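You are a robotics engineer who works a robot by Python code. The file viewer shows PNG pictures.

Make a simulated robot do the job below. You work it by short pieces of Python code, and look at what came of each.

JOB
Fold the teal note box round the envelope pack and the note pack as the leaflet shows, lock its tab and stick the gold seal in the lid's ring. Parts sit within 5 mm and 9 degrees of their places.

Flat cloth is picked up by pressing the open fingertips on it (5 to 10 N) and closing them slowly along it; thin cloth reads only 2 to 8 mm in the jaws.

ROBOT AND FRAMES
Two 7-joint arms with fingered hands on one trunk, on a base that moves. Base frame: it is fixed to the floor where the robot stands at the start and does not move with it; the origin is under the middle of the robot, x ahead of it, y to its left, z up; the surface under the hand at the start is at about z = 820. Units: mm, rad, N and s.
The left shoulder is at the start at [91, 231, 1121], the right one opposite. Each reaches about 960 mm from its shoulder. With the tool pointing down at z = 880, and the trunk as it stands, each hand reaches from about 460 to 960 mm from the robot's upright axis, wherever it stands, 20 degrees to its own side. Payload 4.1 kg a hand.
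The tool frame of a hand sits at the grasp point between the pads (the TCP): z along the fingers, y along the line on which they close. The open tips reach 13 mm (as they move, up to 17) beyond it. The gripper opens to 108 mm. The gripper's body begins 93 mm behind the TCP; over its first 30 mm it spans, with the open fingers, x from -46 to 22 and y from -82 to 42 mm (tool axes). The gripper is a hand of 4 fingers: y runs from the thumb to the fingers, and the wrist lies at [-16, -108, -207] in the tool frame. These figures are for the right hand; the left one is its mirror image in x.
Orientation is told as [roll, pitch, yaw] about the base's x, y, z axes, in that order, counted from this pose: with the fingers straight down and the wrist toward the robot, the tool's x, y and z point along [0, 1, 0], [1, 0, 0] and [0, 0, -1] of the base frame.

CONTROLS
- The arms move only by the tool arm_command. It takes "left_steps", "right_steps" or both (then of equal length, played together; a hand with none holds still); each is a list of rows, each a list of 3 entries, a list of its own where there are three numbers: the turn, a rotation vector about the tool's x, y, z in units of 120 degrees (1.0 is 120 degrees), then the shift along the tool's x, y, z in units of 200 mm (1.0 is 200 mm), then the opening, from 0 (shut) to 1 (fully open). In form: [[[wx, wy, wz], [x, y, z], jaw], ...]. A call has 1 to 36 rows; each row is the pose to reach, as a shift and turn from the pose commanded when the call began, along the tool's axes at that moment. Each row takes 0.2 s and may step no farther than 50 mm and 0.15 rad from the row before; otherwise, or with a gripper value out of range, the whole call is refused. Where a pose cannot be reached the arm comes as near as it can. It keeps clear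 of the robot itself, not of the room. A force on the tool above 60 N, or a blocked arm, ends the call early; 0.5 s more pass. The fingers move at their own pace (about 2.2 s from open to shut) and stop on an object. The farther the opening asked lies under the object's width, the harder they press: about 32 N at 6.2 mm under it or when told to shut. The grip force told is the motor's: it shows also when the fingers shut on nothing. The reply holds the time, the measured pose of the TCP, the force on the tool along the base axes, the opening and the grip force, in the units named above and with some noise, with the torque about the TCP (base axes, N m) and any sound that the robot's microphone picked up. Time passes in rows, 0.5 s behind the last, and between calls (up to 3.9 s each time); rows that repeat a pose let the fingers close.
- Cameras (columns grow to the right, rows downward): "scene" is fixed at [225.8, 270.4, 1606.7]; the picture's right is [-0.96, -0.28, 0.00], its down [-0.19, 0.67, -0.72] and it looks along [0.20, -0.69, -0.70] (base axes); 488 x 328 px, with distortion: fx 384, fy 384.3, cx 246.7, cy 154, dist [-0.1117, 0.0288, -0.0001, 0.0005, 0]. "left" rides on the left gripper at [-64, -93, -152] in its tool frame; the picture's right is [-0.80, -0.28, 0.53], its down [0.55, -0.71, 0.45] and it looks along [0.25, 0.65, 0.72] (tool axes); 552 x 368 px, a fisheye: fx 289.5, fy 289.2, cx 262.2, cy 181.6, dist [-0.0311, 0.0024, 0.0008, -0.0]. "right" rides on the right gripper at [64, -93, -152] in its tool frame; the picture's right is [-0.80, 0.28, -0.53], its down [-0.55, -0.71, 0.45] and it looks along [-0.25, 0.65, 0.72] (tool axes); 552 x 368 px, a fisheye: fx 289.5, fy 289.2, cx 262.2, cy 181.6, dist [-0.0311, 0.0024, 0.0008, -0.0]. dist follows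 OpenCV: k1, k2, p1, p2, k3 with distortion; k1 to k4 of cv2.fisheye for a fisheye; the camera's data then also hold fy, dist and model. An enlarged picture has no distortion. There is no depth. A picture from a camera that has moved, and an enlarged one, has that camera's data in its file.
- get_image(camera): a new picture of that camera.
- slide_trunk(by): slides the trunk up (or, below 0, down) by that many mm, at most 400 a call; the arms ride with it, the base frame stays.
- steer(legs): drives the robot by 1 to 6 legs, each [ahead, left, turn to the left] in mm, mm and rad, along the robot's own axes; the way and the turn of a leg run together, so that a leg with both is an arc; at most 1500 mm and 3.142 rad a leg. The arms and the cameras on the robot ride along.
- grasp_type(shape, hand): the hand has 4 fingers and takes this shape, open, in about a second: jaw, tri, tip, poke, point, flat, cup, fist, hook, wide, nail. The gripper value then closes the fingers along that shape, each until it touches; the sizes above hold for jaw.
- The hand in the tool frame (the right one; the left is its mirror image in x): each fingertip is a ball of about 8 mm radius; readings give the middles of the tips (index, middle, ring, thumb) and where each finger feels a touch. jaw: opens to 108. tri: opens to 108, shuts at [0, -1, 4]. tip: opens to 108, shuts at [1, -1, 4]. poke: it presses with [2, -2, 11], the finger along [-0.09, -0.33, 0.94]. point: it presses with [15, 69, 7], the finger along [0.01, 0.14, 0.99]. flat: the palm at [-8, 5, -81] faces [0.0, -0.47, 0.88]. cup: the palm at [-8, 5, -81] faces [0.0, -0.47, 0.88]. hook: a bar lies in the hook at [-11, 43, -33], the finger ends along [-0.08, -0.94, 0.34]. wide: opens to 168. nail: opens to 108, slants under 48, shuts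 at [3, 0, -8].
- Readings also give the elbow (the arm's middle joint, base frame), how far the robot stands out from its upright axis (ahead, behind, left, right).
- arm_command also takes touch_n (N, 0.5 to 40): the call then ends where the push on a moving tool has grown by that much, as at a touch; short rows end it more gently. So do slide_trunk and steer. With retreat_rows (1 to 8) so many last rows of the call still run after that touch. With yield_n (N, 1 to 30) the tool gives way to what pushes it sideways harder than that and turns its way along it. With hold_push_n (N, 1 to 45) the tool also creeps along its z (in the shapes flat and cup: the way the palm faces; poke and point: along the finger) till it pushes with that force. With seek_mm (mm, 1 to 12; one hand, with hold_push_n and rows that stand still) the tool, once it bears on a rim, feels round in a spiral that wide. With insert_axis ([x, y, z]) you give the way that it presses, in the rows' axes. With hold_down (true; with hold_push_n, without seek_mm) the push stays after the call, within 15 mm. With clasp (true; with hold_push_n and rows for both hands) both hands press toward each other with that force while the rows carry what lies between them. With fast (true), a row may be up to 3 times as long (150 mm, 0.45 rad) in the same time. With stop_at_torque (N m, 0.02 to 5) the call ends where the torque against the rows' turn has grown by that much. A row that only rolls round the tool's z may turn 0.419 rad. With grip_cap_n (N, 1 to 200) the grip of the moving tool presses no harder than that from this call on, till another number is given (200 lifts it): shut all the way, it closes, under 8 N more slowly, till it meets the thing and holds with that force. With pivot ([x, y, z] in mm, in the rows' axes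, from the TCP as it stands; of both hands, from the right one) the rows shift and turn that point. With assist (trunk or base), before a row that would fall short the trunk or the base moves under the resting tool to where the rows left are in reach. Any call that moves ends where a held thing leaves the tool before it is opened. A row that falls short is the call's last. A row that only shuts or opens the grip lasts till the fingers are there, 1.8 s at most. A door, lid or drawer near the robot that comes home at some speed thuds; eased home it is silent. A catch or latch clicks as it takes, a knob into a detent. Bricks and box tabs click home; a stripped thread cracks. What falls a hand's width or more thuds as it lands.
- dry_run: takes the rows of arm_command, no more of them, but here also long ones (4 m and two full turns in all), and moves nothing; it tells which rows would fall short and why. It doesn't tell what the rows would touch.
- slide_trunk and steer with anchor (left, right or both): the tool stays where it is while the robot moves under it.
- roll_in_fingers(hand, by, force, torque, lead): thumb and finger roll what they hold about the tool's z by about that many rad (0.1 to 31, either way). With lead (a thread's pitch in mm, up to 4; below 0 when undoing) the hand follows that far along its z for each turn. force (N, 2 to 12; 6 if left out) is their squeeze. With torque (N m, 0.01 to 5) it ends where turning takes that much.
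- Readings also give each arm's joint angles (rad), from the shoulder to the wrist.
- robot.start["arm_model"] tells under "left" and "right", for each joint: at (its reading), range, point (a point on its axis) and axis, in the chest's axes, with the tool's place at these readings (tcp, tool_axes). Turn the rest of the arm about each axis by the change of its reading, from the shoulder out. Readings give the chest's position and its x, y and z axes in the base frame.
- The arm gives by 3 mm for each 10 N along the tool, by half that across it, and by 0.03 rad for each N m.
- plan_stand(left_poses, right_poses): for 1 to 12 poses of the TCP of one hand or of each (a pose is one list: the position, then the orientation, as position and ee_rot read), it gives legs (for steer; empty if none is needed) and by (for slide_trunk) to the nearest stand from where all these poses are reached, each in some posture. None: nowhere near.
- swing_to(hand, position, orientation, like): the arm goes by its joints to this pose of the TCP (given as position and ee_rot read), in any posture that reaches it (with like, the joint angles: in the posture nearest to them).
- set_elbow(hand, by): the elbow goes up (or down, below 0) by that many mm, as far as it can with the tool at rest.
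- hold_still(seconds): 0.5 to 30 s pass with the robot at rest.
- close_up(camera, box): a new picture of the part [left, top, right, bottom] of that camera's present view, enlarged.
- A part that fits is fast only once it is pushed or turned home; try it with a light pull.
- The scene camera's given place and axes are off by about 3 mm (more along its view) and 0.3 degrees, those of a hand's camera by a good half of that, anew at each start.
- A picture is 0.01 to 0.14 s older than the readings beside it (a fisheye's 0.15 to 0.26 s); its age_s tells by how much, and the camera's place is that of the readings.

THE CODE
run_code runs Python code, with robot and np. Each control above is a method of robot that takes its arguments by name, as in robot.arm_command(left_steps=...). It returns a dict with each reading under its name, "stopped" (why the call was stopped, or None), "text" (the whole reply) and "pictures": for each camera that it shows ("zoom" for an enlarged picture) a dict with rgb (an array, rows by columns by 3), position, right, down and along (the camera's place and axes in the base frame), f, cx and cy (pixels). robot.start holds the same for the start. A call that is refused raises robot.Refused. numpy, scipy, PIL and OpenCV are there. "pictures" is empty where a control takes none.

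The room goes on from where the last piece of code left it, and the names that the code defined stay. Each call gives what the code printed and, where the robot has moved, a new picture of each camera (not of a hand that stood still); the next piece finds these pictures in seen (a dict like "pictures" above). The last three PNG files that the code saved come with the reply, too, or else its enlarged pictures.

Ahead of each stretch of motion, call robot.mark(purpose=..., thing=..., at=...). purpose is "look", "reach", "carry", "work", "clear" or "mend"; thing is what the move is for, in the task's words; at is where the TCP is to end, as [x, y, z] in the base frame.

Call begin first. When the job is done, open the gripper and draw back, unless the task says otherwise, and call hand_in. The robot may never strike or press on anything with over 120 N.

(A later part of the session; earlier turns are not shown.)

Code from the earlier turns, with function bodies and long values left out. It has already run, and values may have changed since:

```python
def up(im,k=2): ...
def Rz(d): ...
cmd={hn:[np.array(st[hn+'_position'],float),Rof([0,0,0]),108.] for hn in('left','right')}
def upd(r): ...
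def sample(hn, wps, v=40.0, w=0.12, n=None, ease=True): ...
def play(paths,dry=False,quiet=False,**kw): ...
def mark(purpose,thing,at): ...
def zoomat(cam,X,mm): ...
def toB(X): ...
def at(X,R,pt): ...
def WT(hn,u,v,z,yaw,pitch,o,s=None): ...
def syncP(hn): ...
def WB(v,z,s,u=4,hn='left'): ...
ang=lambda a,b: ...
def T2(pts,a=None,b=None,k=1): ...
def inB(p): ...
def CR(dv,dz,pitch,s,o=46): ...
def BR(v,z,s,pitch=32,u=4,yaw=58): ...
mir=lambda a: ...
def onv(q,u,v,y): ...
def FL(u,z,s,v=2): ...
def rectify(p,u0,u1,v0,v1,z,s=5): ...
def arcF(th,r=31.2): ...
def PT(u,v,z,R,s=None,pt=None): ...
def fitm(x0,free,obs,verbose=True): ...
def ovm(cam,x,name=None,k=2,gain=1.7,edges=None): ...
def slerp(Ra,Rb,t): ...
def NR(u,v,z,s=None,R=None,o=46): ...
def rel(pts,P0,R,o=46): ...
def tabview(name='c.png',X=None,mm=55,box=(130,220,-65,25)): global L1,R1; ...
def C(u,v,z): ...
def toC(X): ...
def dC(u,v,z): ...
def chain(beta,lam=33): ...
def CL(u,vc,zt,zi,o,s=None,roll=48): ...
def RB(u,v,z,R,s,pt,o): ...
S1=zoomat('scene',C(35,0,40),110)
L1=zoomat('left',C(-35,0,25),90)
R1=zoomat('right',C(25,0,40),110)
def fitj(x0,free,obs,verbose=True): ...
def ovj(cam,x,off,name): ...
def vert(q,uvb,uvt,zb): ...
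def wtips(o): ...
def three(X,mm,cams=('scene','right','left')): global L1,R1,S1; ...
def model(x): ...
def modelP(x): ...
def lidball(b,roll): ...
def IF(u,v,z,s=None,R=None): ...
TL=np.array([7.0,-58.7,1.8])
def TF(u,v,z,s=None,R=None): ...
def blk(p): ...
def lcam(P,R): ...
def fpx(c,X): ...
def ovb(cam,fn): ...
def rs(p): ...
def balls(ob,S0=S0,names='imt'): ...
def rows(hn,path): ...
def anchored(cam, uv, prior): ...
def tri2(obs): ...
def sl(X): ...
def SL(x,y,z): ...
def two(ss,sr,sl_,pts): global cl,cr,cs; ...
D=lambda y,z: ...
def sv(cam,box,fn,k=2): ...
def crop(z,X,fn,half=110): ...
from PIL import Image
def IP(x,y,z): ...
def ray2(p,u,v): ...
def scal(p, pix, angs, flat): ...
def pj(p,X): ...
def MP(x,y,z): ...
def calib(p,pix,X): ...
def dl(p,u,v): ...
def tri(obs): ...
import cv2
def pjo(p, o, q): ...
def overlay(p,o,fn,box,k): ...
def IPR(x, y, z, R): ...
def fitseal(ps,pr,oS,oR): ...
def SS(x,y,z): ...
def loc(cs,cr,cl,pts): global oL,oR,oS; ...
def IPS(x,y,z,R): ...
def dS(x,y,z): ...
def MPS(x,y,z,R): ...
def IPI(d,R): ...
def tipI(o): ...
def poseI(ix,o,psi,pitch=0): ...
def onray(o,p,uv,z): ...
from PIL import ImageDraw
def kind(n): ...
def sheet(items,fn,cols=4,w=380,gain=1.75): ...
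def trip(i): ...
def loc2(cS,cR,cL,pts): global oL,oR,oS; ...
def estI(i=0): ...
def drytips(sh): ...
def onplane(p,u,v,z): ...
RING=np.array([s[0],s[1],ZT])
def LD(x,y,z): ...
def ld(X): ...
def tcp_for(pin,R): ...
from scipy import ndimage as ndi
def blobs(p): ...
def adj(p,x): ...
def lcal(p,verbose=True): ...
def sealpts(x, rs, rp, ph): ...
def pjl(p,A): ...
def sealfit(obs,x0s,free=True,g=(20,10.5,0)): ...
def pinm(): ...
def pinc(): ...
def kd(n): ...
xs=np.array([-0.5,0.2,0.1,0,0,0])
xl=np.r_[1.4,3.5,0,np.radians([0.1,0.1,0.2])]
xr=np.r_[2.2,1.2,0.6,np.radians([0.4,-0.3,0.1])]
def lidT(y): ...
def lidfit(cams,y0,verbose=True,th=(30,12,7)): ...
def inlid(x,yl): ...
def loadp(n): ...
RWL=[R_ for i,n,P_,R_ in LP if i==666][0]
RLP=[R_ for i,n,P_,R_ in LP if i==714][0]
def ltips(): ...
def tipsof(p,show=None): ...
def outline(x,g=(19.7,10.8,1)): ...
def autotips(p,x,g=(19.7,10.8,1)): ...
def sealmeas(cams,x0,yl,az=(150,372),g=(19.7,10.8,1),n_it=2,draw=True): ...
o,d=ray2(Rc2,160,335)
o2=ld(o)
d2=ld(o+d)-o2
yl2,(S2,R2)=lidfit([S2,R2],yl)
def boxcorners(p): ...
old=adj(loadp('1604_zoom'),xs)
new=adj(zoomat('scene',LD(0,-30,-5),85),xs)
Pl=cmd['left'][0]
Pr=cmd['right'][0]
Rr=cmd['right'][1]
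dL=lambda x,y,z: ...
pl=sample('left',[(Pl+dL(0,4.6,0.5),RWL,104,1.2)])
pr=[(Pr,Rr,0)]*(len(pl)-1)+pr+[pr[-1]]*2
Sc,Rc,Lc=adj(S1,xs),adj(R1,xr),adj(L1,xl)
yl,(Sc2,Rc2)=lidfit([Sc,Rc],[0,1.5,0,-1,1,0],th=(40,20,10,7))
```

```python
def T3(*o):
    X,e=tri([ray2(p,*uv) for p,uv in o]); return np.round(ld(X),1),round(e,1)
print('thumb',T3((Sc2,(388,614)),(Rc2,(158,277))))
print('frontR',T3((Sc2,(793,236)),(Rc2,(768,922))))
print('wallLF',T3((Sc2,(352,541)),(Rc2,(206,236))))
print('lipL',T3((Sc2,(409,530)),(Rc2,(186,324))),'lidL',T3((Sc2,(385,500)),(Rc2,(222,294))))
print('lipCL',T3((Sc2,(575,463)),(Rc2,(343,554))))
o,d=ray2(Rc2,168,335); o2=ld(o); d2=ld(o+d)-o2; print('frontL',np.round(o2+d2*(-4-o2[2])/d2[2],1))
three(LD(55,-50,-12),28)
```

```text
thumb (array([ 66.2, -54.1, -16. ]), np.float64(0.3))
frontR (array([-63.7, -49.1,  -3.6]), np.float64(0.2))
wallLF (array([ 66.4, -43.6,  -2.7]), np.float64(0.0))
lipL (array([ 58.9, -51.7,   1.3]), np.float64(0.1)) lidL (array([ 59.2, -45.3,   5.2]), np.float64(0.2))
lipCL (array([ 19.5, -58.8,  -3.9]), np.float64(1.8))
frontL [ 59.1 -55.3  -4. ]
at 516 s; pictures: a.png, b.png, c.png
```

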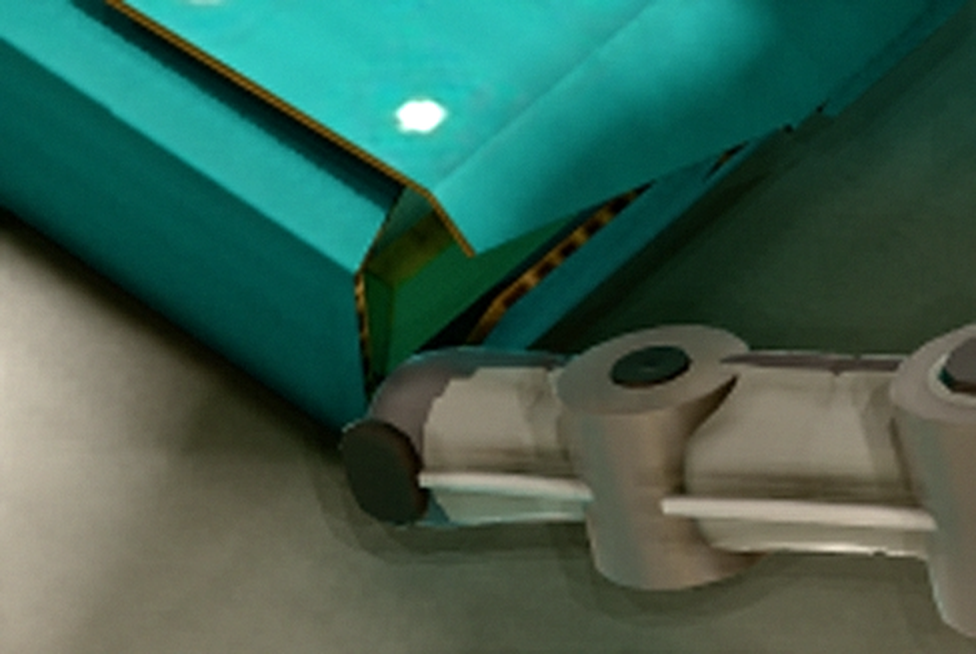

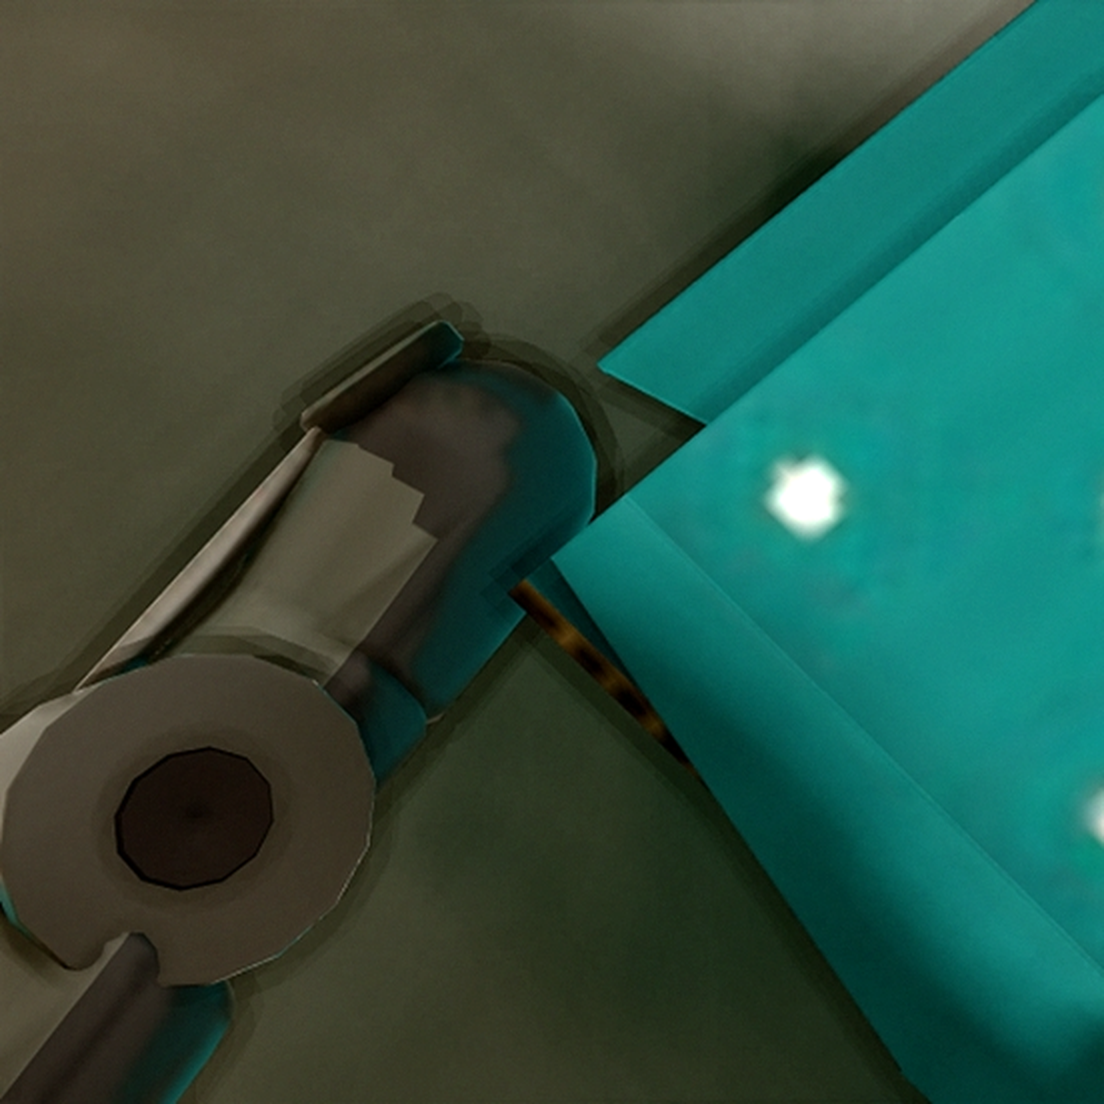

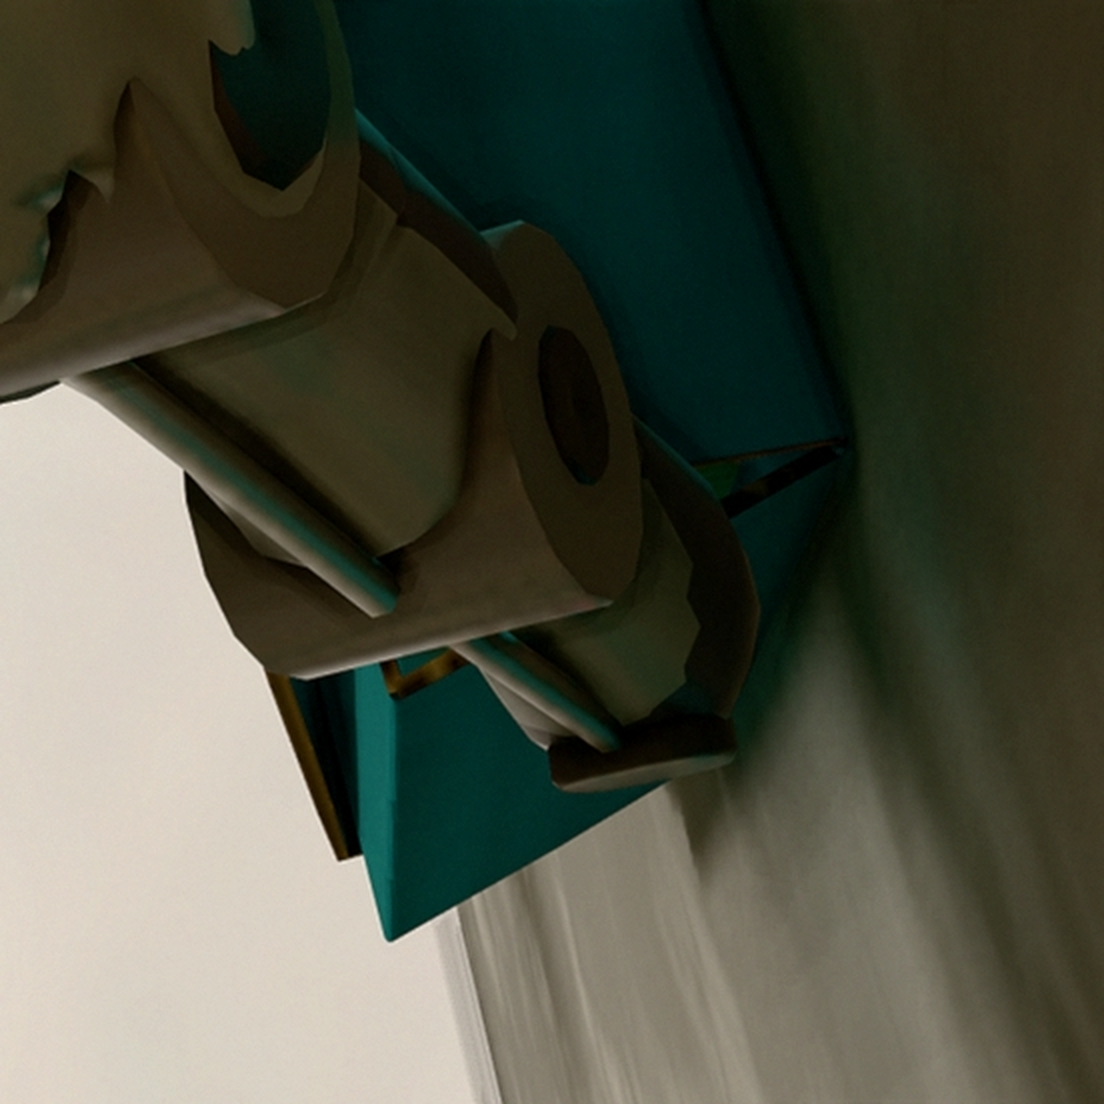

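```python
def sealnow(yl,x0,mm=42,c=(0,3,6)):
    global S2,R2
    S2,R2=adj(zoomat('scene',LD(*c),mm),xs),adj(zoomat('right',LD(*c),mm),xr)
    yl2,(S2,R2)=lidfit([S2,R2],yl)
    x=sealmeas([S2,R2],x0,yl2); print('hub to pinch',np.round(pinm()-x[:3],1),np.linalg.norm(pinm()-x[:3]).round(1)); return x,yl2
xsl,yl2=sealnow(yl,[1,2,7,0.25,-0.1,0])
```

```text
lid [ 2.2  3.7 -0.  -2.8  3.4  0.2] offs [ 0.  -0.   0.  -1.   0.8 -1.2] n [20, 8] rms 0.94
n [(12, 6), (12, 6)] rms 3.01 centre [1.6 1.1 6. ] in lid: centre,tilt,az,spin (array([ 1.9, -2.9,  3.1]), np.float64(9.1), 82, np.float64(3.4))
hub to pinch [-2.3 14.4  8.1] 16.7
at 516 s; pictures: d.png
```

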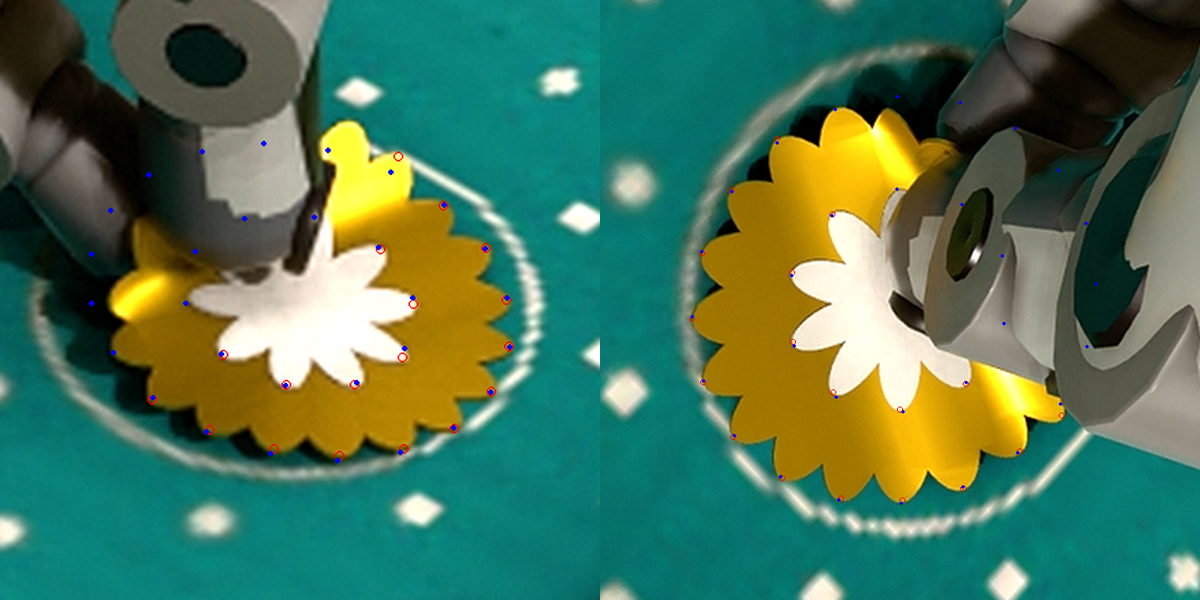

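```python
Pl=cmd['left'][0]; Pr=cmd['right'][0]; Rr=cmd['right'][1]
RW2=Rz(2.5)@RWL
print(ld(Pl))
wl_=[(Pl+dL(-1,-6,0),RWL,104,2.5),(Pl+dL(-8,-7,0),RW2,104,2.5),(Pl+dL(-9,-3,0),RW2,104,2),(Pl+dL(-9,2.2,0.3),RW2,104,1.0)]
pl=sample('left',wl_,w=0.03); pr=sample('right',[(Pr+dL(0,0,-1.2),Rr,0,0.3)])
pr=[(Pr,Rr,0)]*(len(pl)-len(pr))+pr+[pr[-1]]*2
print(len(pl))
mark('mend','teal note box front wall',pl[-1][0])
r=play({'left':pl,'right':pr})
print(pinm(),pinc(),ltips())
three(LD(0,-20,-8),68)
Sc,Rc,Lc=adj(S1,xs),adj(R1,xr),adj(L1,xl)
yl,(Sc2,Rc2)=lidfit([Sc,Rc],[2,3.5,0,-2.8,1,0],th=(40,20,10,7))
```

```text
[  0.5 -58.4 -17.5]
15
t 519.8 stopped None
left [254.9, -454.0, 837.7] rot [  56.1   -2.9 -115.8] F [-0.6, 0.8, -1.1] T [-0.05, -0.04, 0.01] open 99.1 grip 0.1
   tips [[-0.9, 59.1, 4.4], [10.6, -3.2, -51.3], [26.9, -8.1, -59.9], [6.9, -58.8, 1.9]] cmd-meas [ 2.5 -1.2  1.4]
right [322.8, -486.9, 871.0] rot [  0.5  28.7 -12.1] F [-1.3, -0.4, 2.5] T [0.01, -0.01, 0.04] open 3.2 grip 4.7
   tips [[2.6, 5.7, 3.0], [-8.8, -2.8, -60.6], [-27.3, -5.9, -68.7], [1.4, -7.7, 2.7]] cmd-meas [-1.5 -1.7  0.4]
  > left_mean force: [-0.78, 0.12, -0.31]
  > right_mean force: [-0.11, -0.15, 1.8]
  > right_touch: [[2.2, 2.9, 5.1], -, -, [1.2, 0.0, 2.9]]
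  > left joints allow a turn about the tool's z of: [3.665, -1.047]
  > right joints allow a turn about the tool's z of: [2.094, -2.443]
[-1.9 15.4 12.4] [-4.1 14.9 12.8] (array([-67.4, -50.8, -18.8]), array([ 50.5, -58.6, -16.9]))
lid [ 2.5  4.   0.4 -2.9  2.2 -0. ] offs [ 0.  -0.   0.  -0.4  0.2 -0.5] n [24, 19] rms 0.76
at 520 s; pictures: scene, right, left, a.png, b.png, c.png
```

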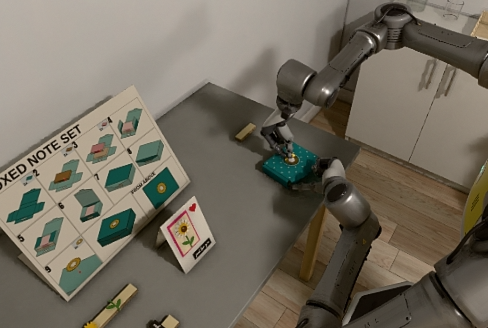

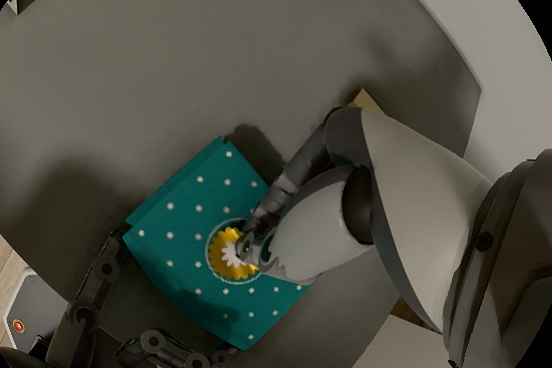

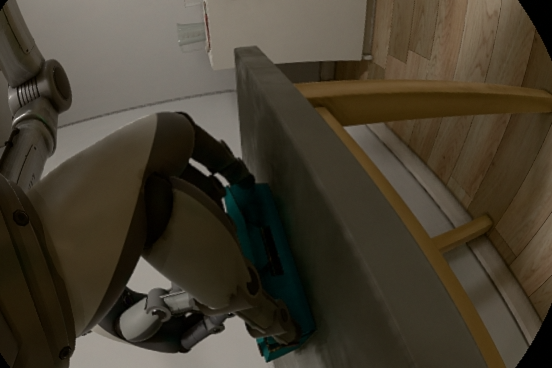

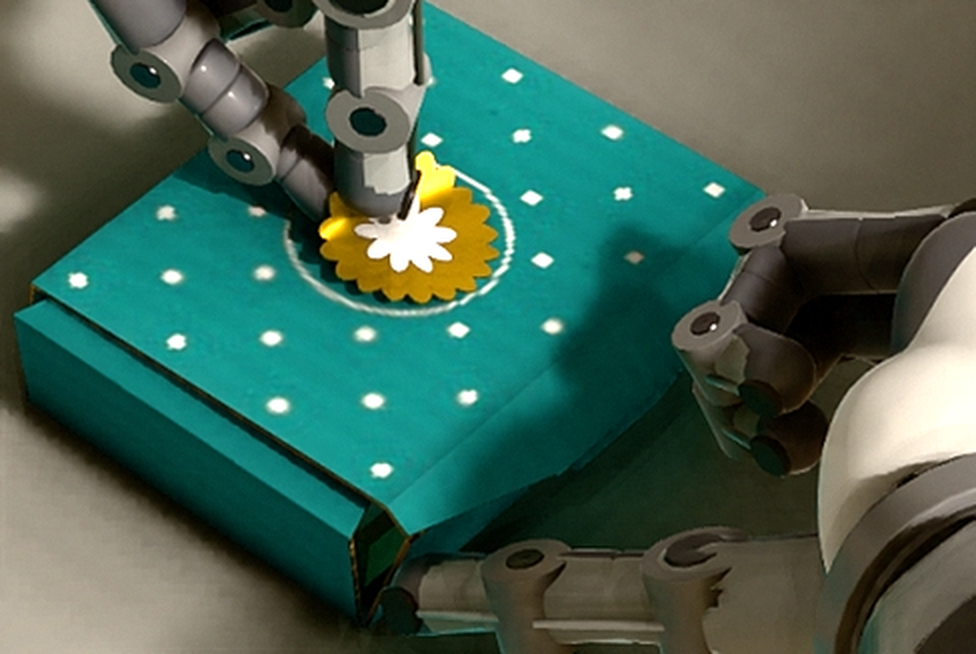

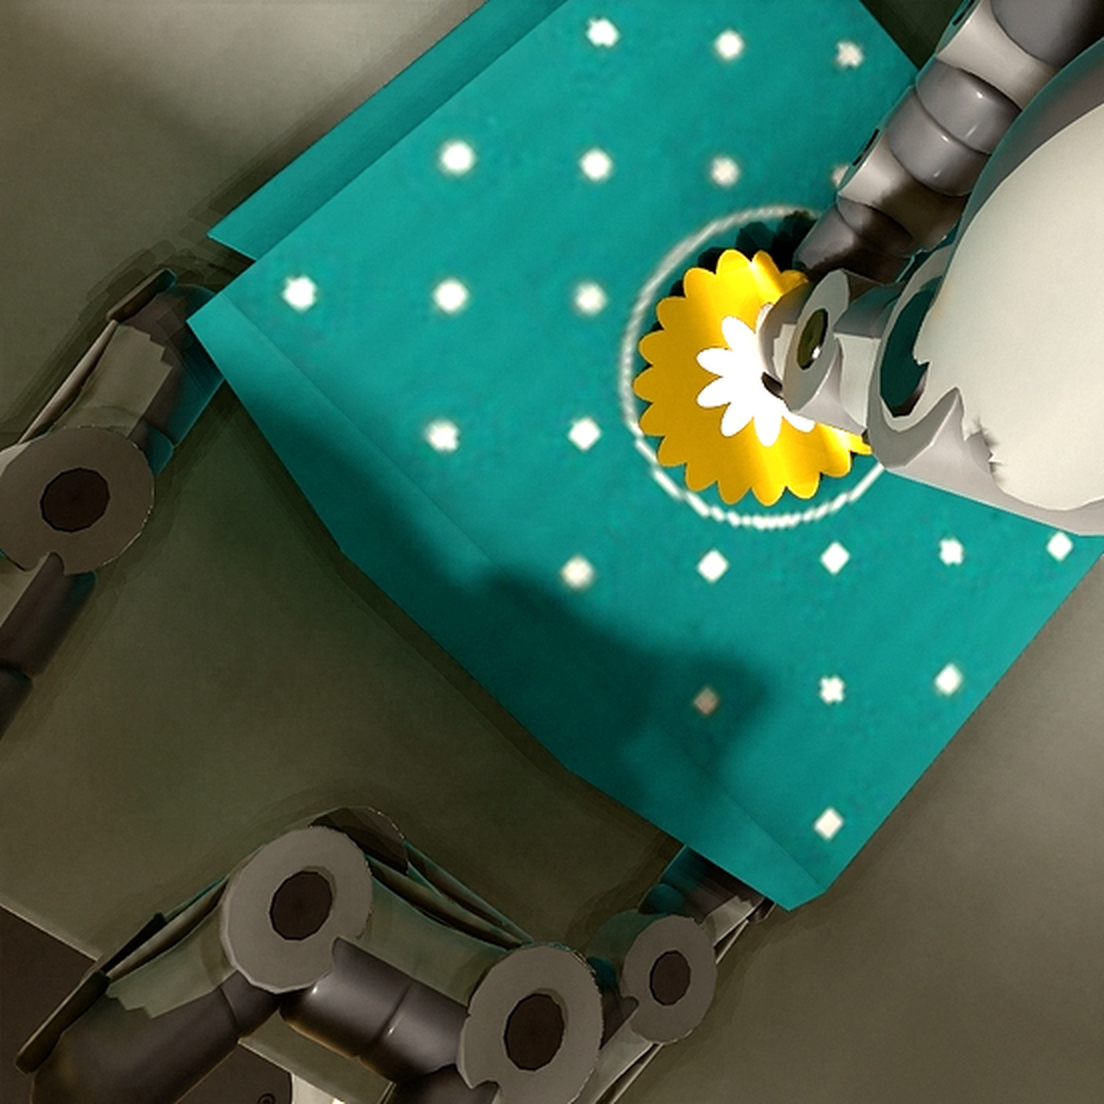

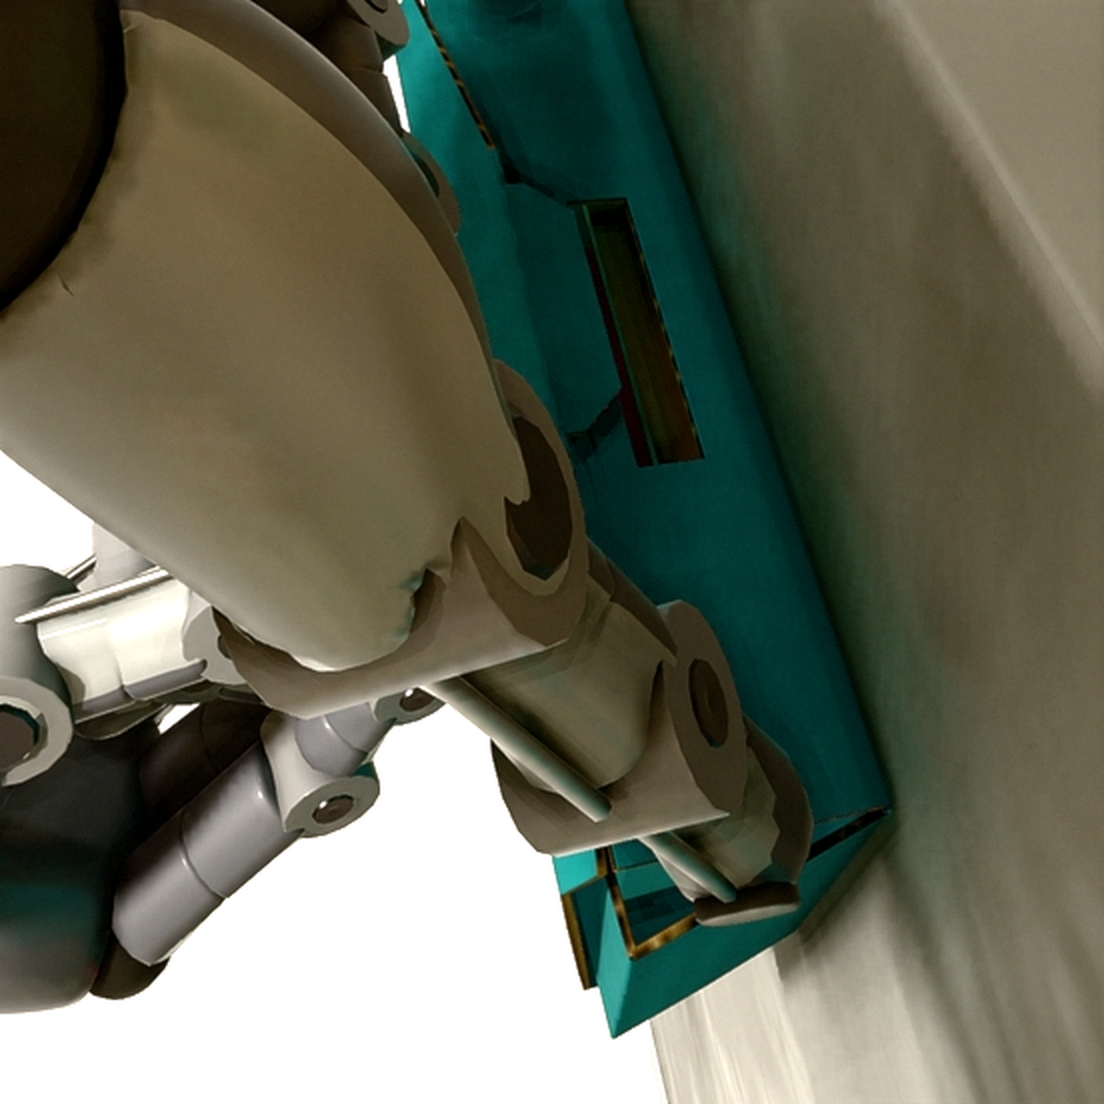

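```python
Pl=cmd['left'][0]; Pr=cmd['right'][0]; Rr=cmd['right'][1]
pl=sample('left',[(Pl+dL(0,3.4,0.3),RW2,104,0.8)]); pr=sample('right',[(Pr+dL(0,-0.8,-1.0),Rr,0,0.3)])
mark('mend','teal note box front wall',pl[-1][0])
r=play({'left':pl+[pl[-1]]*2,'right':pr})
print(pinm(),pinc(),ltips())
three(LD(0,-20,-8),68)
Sc,Rc,Lc=adj(S1,xs),adj(R1,xr),adj(L1,xl)
yl,(Sc2,Rc2)=lidfit([Sc,Rc],yl,th=(40,20,10,7))
```

```text
t 521.7 stopped None
left [259.0, -455.4, 840.6] rot [  56.1   -2.9 -116. ] F [-2.1, -1.3, -1.0] T [0.0, -0.02, -0.06] open 98.1 grip 0.1
   tips [[-0.6, 56.1, 4.4], [10.6, -3.2, -51.3], [26.9, -8.1, -59.9], [6.9, -57.8, 1.6]] cmd-meas [ 1.3 -1.6 -1.2]
right [322.7, -483.9, 870.3] rot [  0.5  28.6 -12.1] F [1.4, 1.2, 2.3] T [0.0, 0.0, -0.01] open 0.6 grip 7.2
   tips [[2.3, 7.6, 4.7], [-9.4, -3.2, -61.5], [-26.4, -5.0, -69.9], [0.8, -6.1, 3.6]] cmd-meas [-2.1 -4.3  0.1]
  > left_mean force: [-1.12, -0.11, -0.02]
  > left_touch: [[5.3, 60.0, 10.6], -, -, -]
  > right_mean force: [0.14, -0.04, 2.13]
  > right_touch: [[2.9, 4.2, 7.4], -, -, [1.1, 0.3, 3.8]]
  > left joints allow a turn about the tool's z of: [3.665, -1.047]
  > right joints allow a turn about the tool's z of: [2.094, -2.443]
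[ 0.6 13.7 11.7] [-4.1 14.1 11.8] (array([-63.5, -46.8, -15.8]), array([ 50.4, -54.3, -13.8]))
lid [ 0.9  4.4 -1.7 -1.2  0.8  0.6] offs [ 0.1  0.1  0.  -3.6 -2.1 -0.7] n [21, 18] rms 1.7
at 522 s; pictures: scene, left, a.png, b.png, c.png
```

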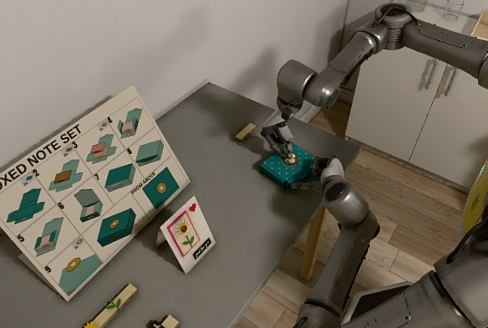

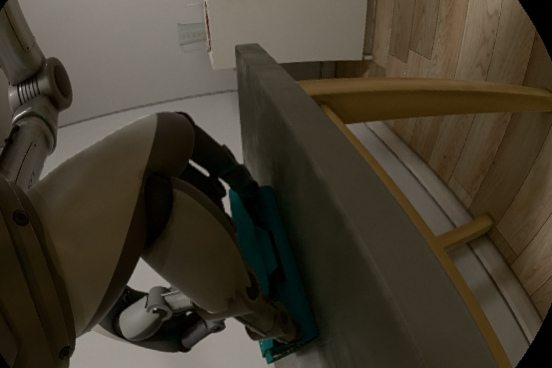

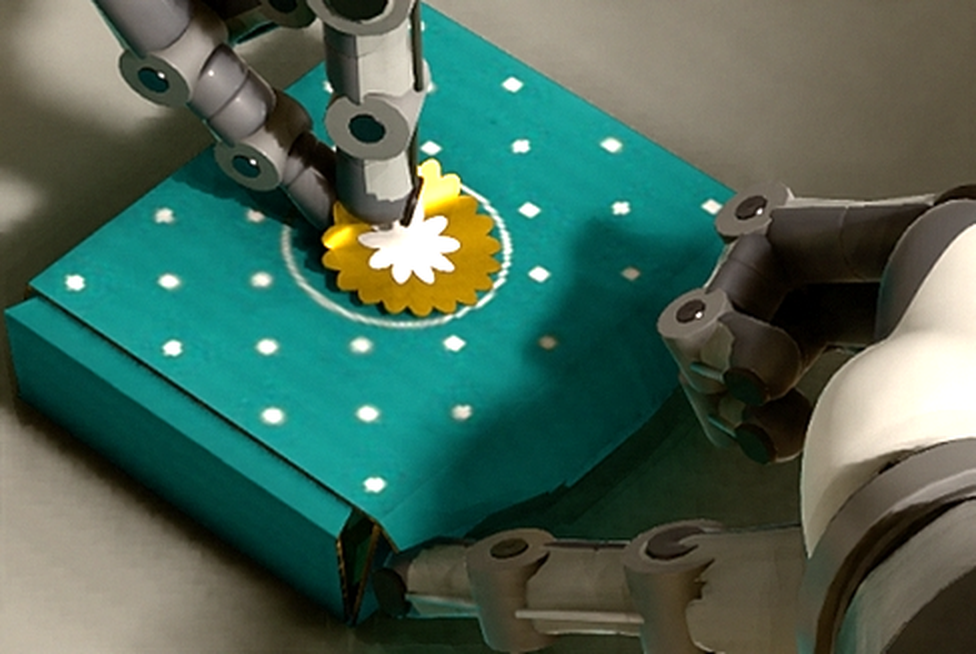

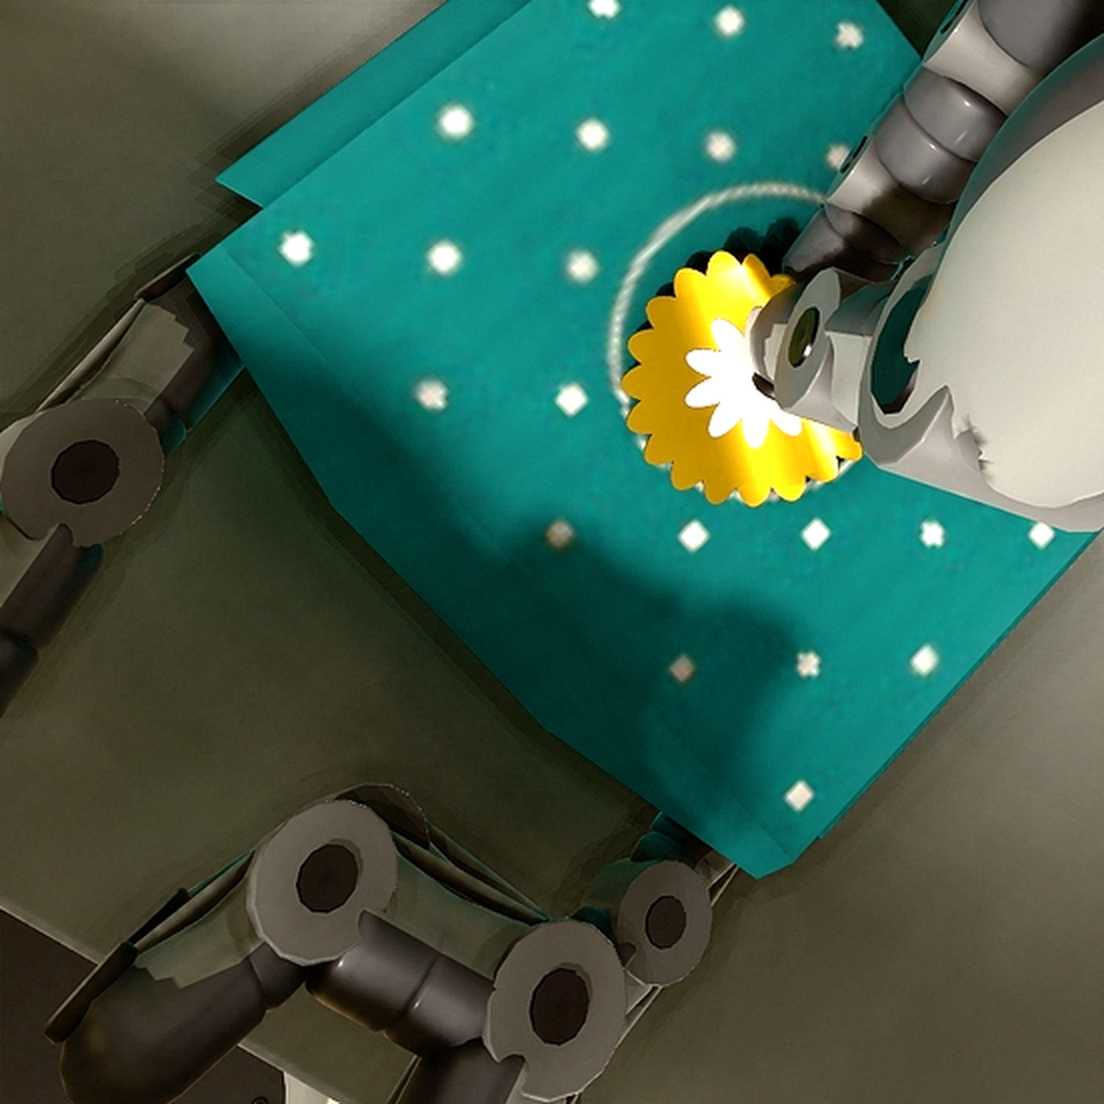

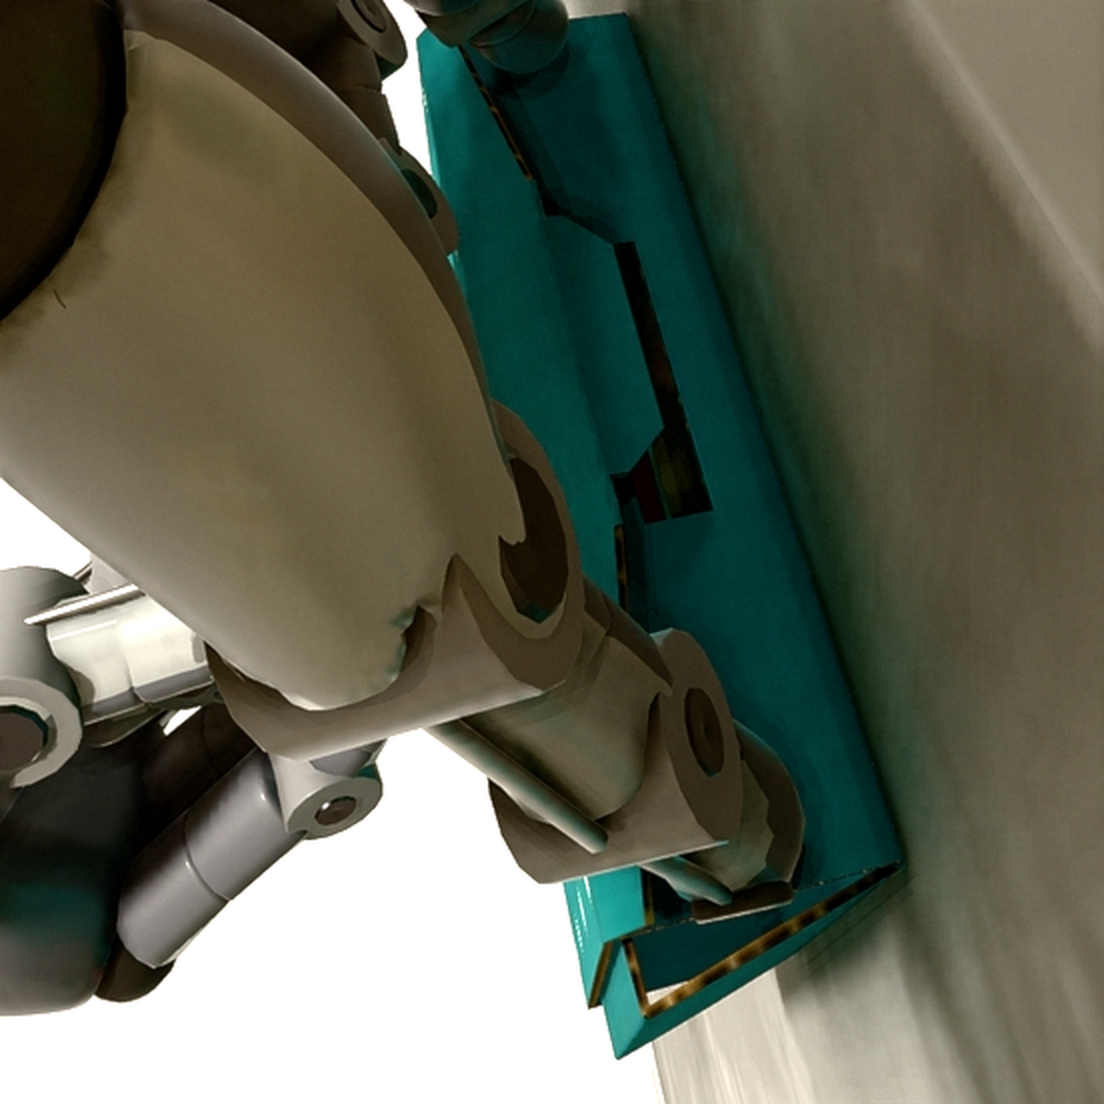

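```python
def getr():
    r=robot.get_image(camera='right'); upd(r); return r
r=getr(); print(r['text'][:1200])
print(pinm(),pinc(),ltips())
three(LD(0,-20,-8),68)
Sc,Rc,Lc=adj(S1,xs),adj(R1,xr),adj(L1,xl)
yl,(Sc2,Rc2)=lidfit([Sc,Rc],yl,th=(40,20,10,7))
xsl,yl2=sealnow(yl,[1,1,4,0.25,-0.1,0])
```

```text
taken
[ 0.6 13.7 11.7] [-4.1 14.1 11.8] (array([-63.5, -46.8, -15.8]), array([ 50.4, -54.3, -13.8]))
lid [ 5.   6.2  0.1 -0.9  0.  -0.2] offs [-0.  -0.   0.   0.3  0.8 -0.3] n [24, 18] rms 1.01
lid [ 4.9  6.  -0.1 -0.8  0.2 -0.1] offs [-0.  -0.   0.   0.2  1.  -0.3] n [21, 12] rms 1.79
n [(12, 7), (12, 6)] rms 4.03 centre [2.5 0.8 4.1] in lid: centre,tilt,az,spin (array([-1.7, -5.3,  4.1]), np.float64(10.6), 89, np.float64(3.0))
hub to pinch [-1.9 13.   7.6] 15.1
at 522 s; pictures: b.png, c.png, d.png
```

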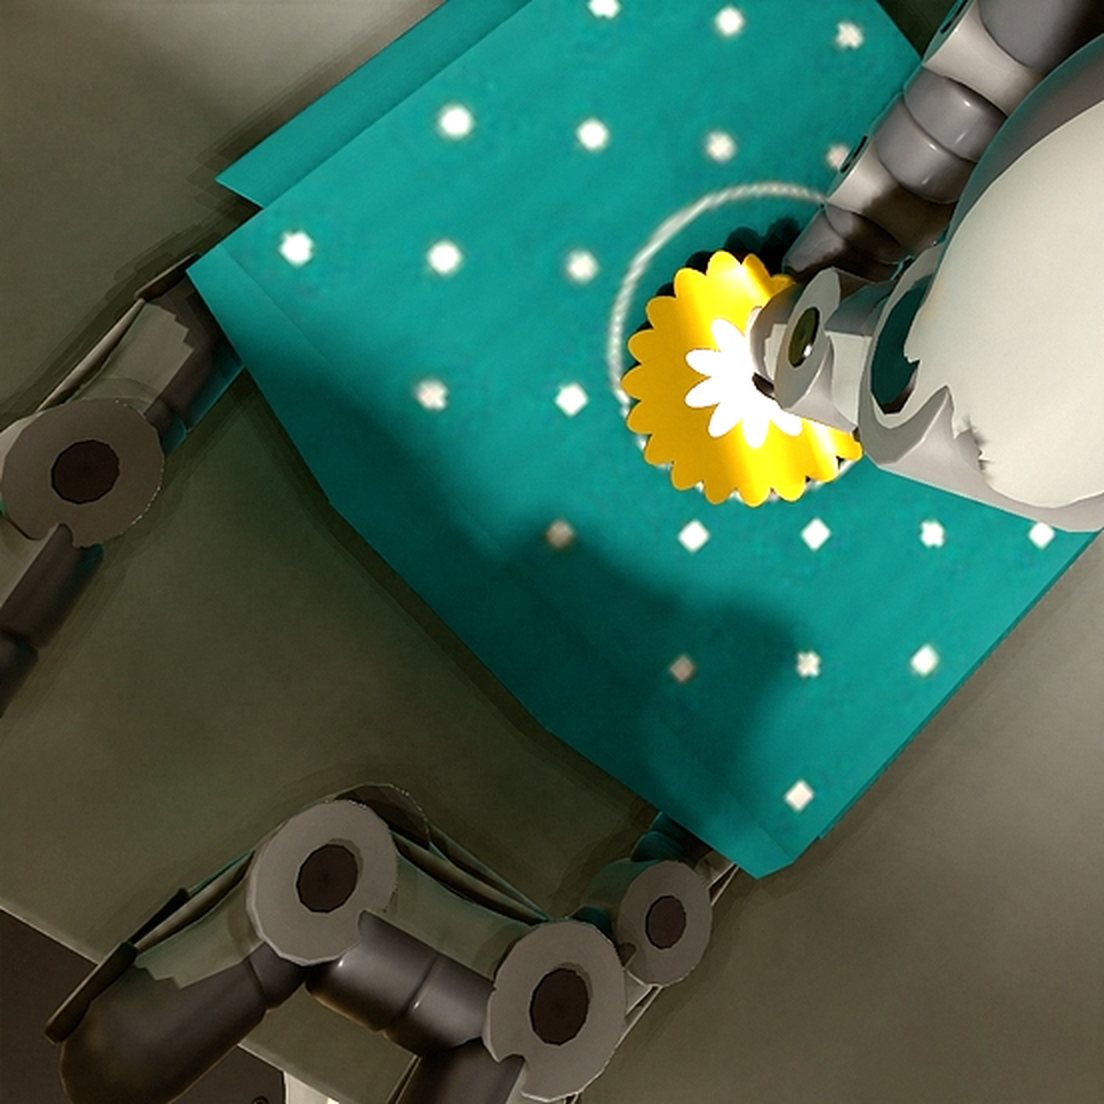

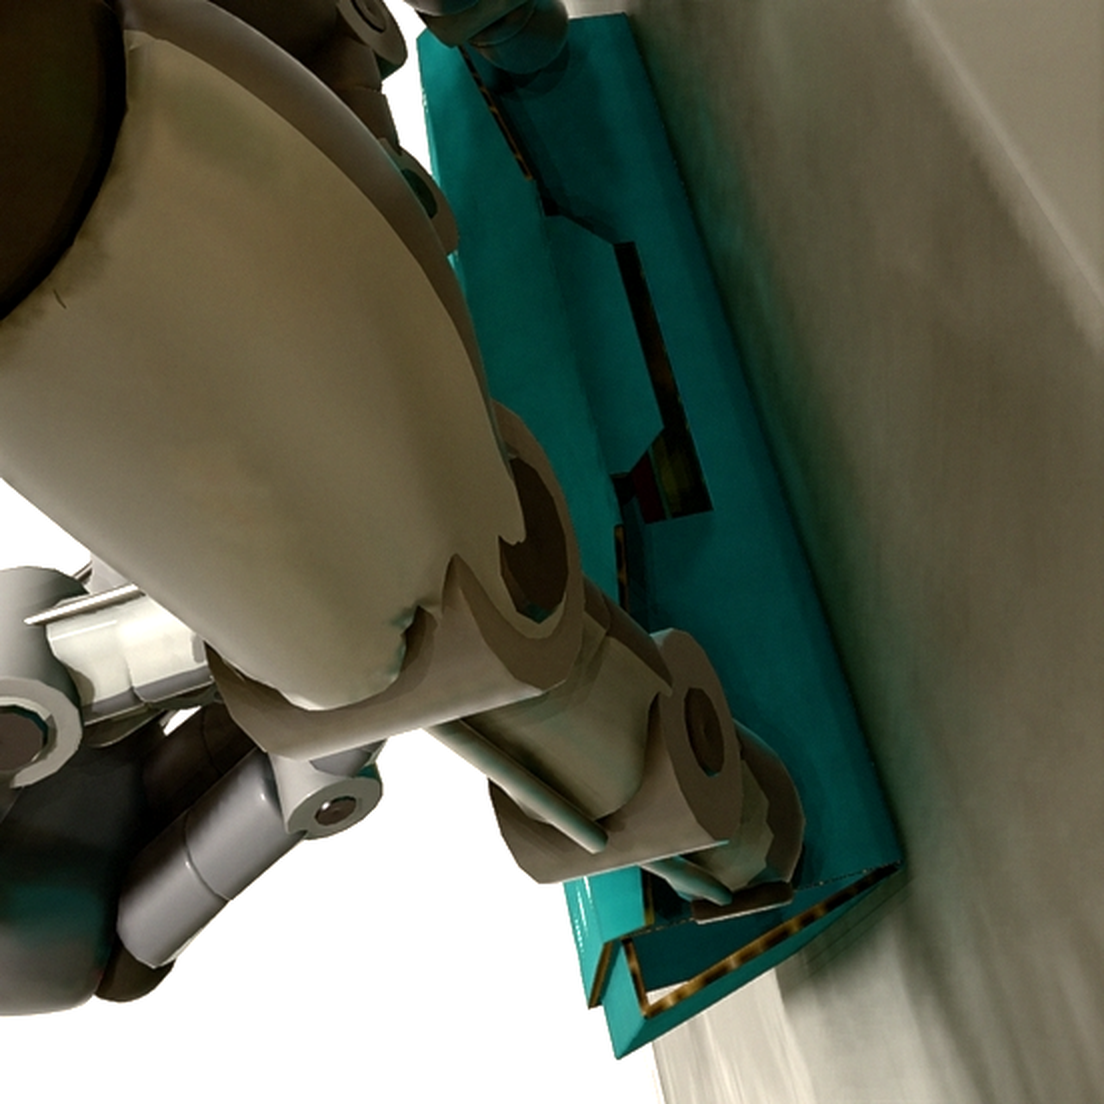

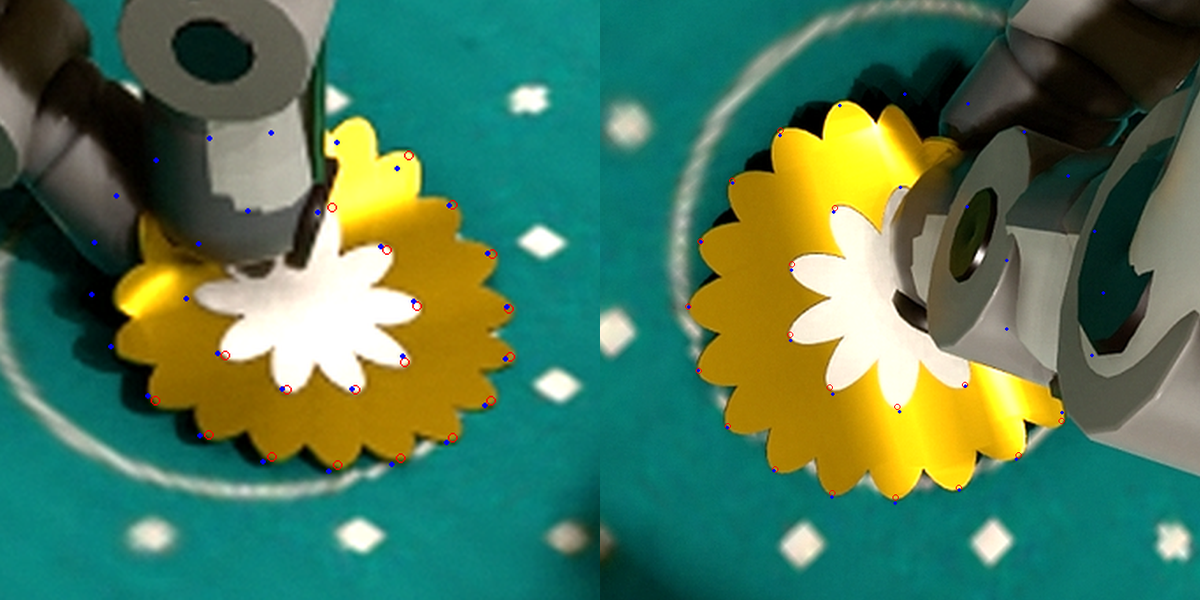

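```python
Pl=cmd['left'][0]; Pr=cmd['right'][0]; Rr=cmd['right'][1]
RLP2=Rz(0.9)@RLP; IL2=np.array([0,58.5,4.0])
def LI(x,y,z,s,R=None):
    R=RLP2 if R is None else R; return (at(LD(x,y,z),R,IL2),R,104,s)
wl_=[(Pl+dL(2,-14,-1),RW2,104,5),LI(-35,-78,-2,12,slerp(RW2,RLP2,0.5)),LI(-6,-65,9,10),LI(-3,-59,0,4),LI(-3,-58,-6,2),LI(-3,-55.5,-10,1.2)]
pl=sample('left',wl_,w=0.05); pr=sample('right',[(Pr+dL(0,0,-0.4),Rr,0,0.2)])
print(len(pl)); 
for q in pl[::2]: print(np.round(ld(q[0]+q[1]@IL2),1),np.round(ld(q[0]+q[1]@TL),1))
play({'left':pl,'right':pr},dry=True)
```

```text
22
[-67.9 -48.3 -16.7] [ 49.2 -56.3 -15.6]
[-66.7 -56.2 -17.2] [ 50.5 -64.2 -16. ]
[-57.5 -63.3 -15.3] [ 59.6 -70.2 -12. ]
[-38.6 -75.6  -4.3] [ 78.5 -80.6   2.8]
[-21.7 -75.9   4.5] [ 95.2 -78.7  15.5]
[ -5.9 -64.9   9. ] [110.6 -65.2  23.9]
[ -3.2 -59.7   2.2] [113.2 -60.   17.1]
[ -3.  -58.5  -3. ] [113.5 -58.9  11.8]
[ -3.  -58.   -6.2] [113.5 -58.3   8.7]
[ -3.  -57.1  -8.2] [113.5 -57.4   6.7]
[ -3.  -56.1  -9.6] [113.5 -56.4   5.3]
every row is in reach
left fingertips at the last pose, as now bent (base frame): [[265.0, -443.0, 845.0], [258.0, -381.0, 894.0], [264.0, -381.0, 913.0], [319.0, -348.0, 861.0]]
right fingertips at the last pose, as now bent (base frame): [[326.0, -484.0, 863.0], [348.0, -500.0, 926.0], [345.0, -518.0, 933.0], [317.0, -482.0, 870.0]]
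at 522 s; pictures: scene
```

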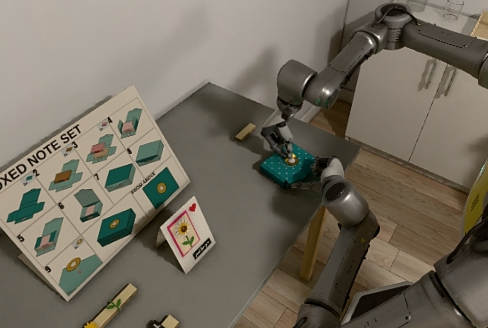

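```python
wl_=[(Pl+dL(2,-14,-1),RW2,104,5),LI(-35,-78,-2,12,slerp(RW2,RLP2,0.5)),LI(-7,-66,9,10),LI(-3,-60,3,4)]
pl=sample('left',wl_,w=0.05)
mark('mend','teal note box tab',pl[-1][0])
r=play({'left':pl+[pl[-1]]*2,'right':pr})
print(pinm(),pinc(),ltips())
three(LD(4,-20,-8),68)
Sc,Rc,Lc=adj(S1,xs),adj(R1,xr),adj(L1,xl)
yl,(Sc2,Rc2)=lidfit([Sc,Rc],yl,th=(40,20,10,7))
```

```text
t 525.7 stopped None
left [281.2, -393.5, 866.9] rot [  48.1    4.1 -118.8] F [0.1, -0.5, -1.0] T [0.02, -0.01, 0.02] open 102.8 grip 0.0
   tips [[-0.6, 59.1, 3.9], [10.6, -3.2, -51.3], [26.9, -8.1, -59.9], [7.0, -60.3, 1.8]] cmd-meas [ 1.3 -2.7 -0.8]
right [323.0, -484.6, 869.7] rot [  0.5  28.7 -12.1] F [0.5, 0.1, 1.7] T [-0.02, -0.02, 0.03] open 0.2 grip 9.9
   tips [[2.3, 4.7, 3.2], [-8.8, -2.0, -63.4], [-26.1, -3.9, -71.9], [2.3, -4.7, 3.1]] cmd-meas [-2.4 -3.6  0.3]
  > left_mean force: [0.1, 0.1, 0.14]
  > right_mean force: [-0.03, 1.03, 2.05]
  > right_touch: [[1.5, 3.9, 4.9], -, -, [2.1, 0.2, 2.8]]
  > left joints allow a turn about the tool's z of: [4.014, -1.571]
  > right joints allow a turn about the tool's z of: [2.094, -2.443]
[ 0.2 14.4 11.1] [-4.1 14.1 11.4] (array([ -1.9, -62.8,   3.4]), array([116.8, -63.2,  18.9]))
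lid [ 5.2  6.1 -0.   0.1  0.4 -0.1] offs [ 0.  -0.  -0.  -0.4  0.2  0.2] n [22, 19] rms 0.73
at 526 s; pictures: scene, left, a.png, b.png, c.png
```

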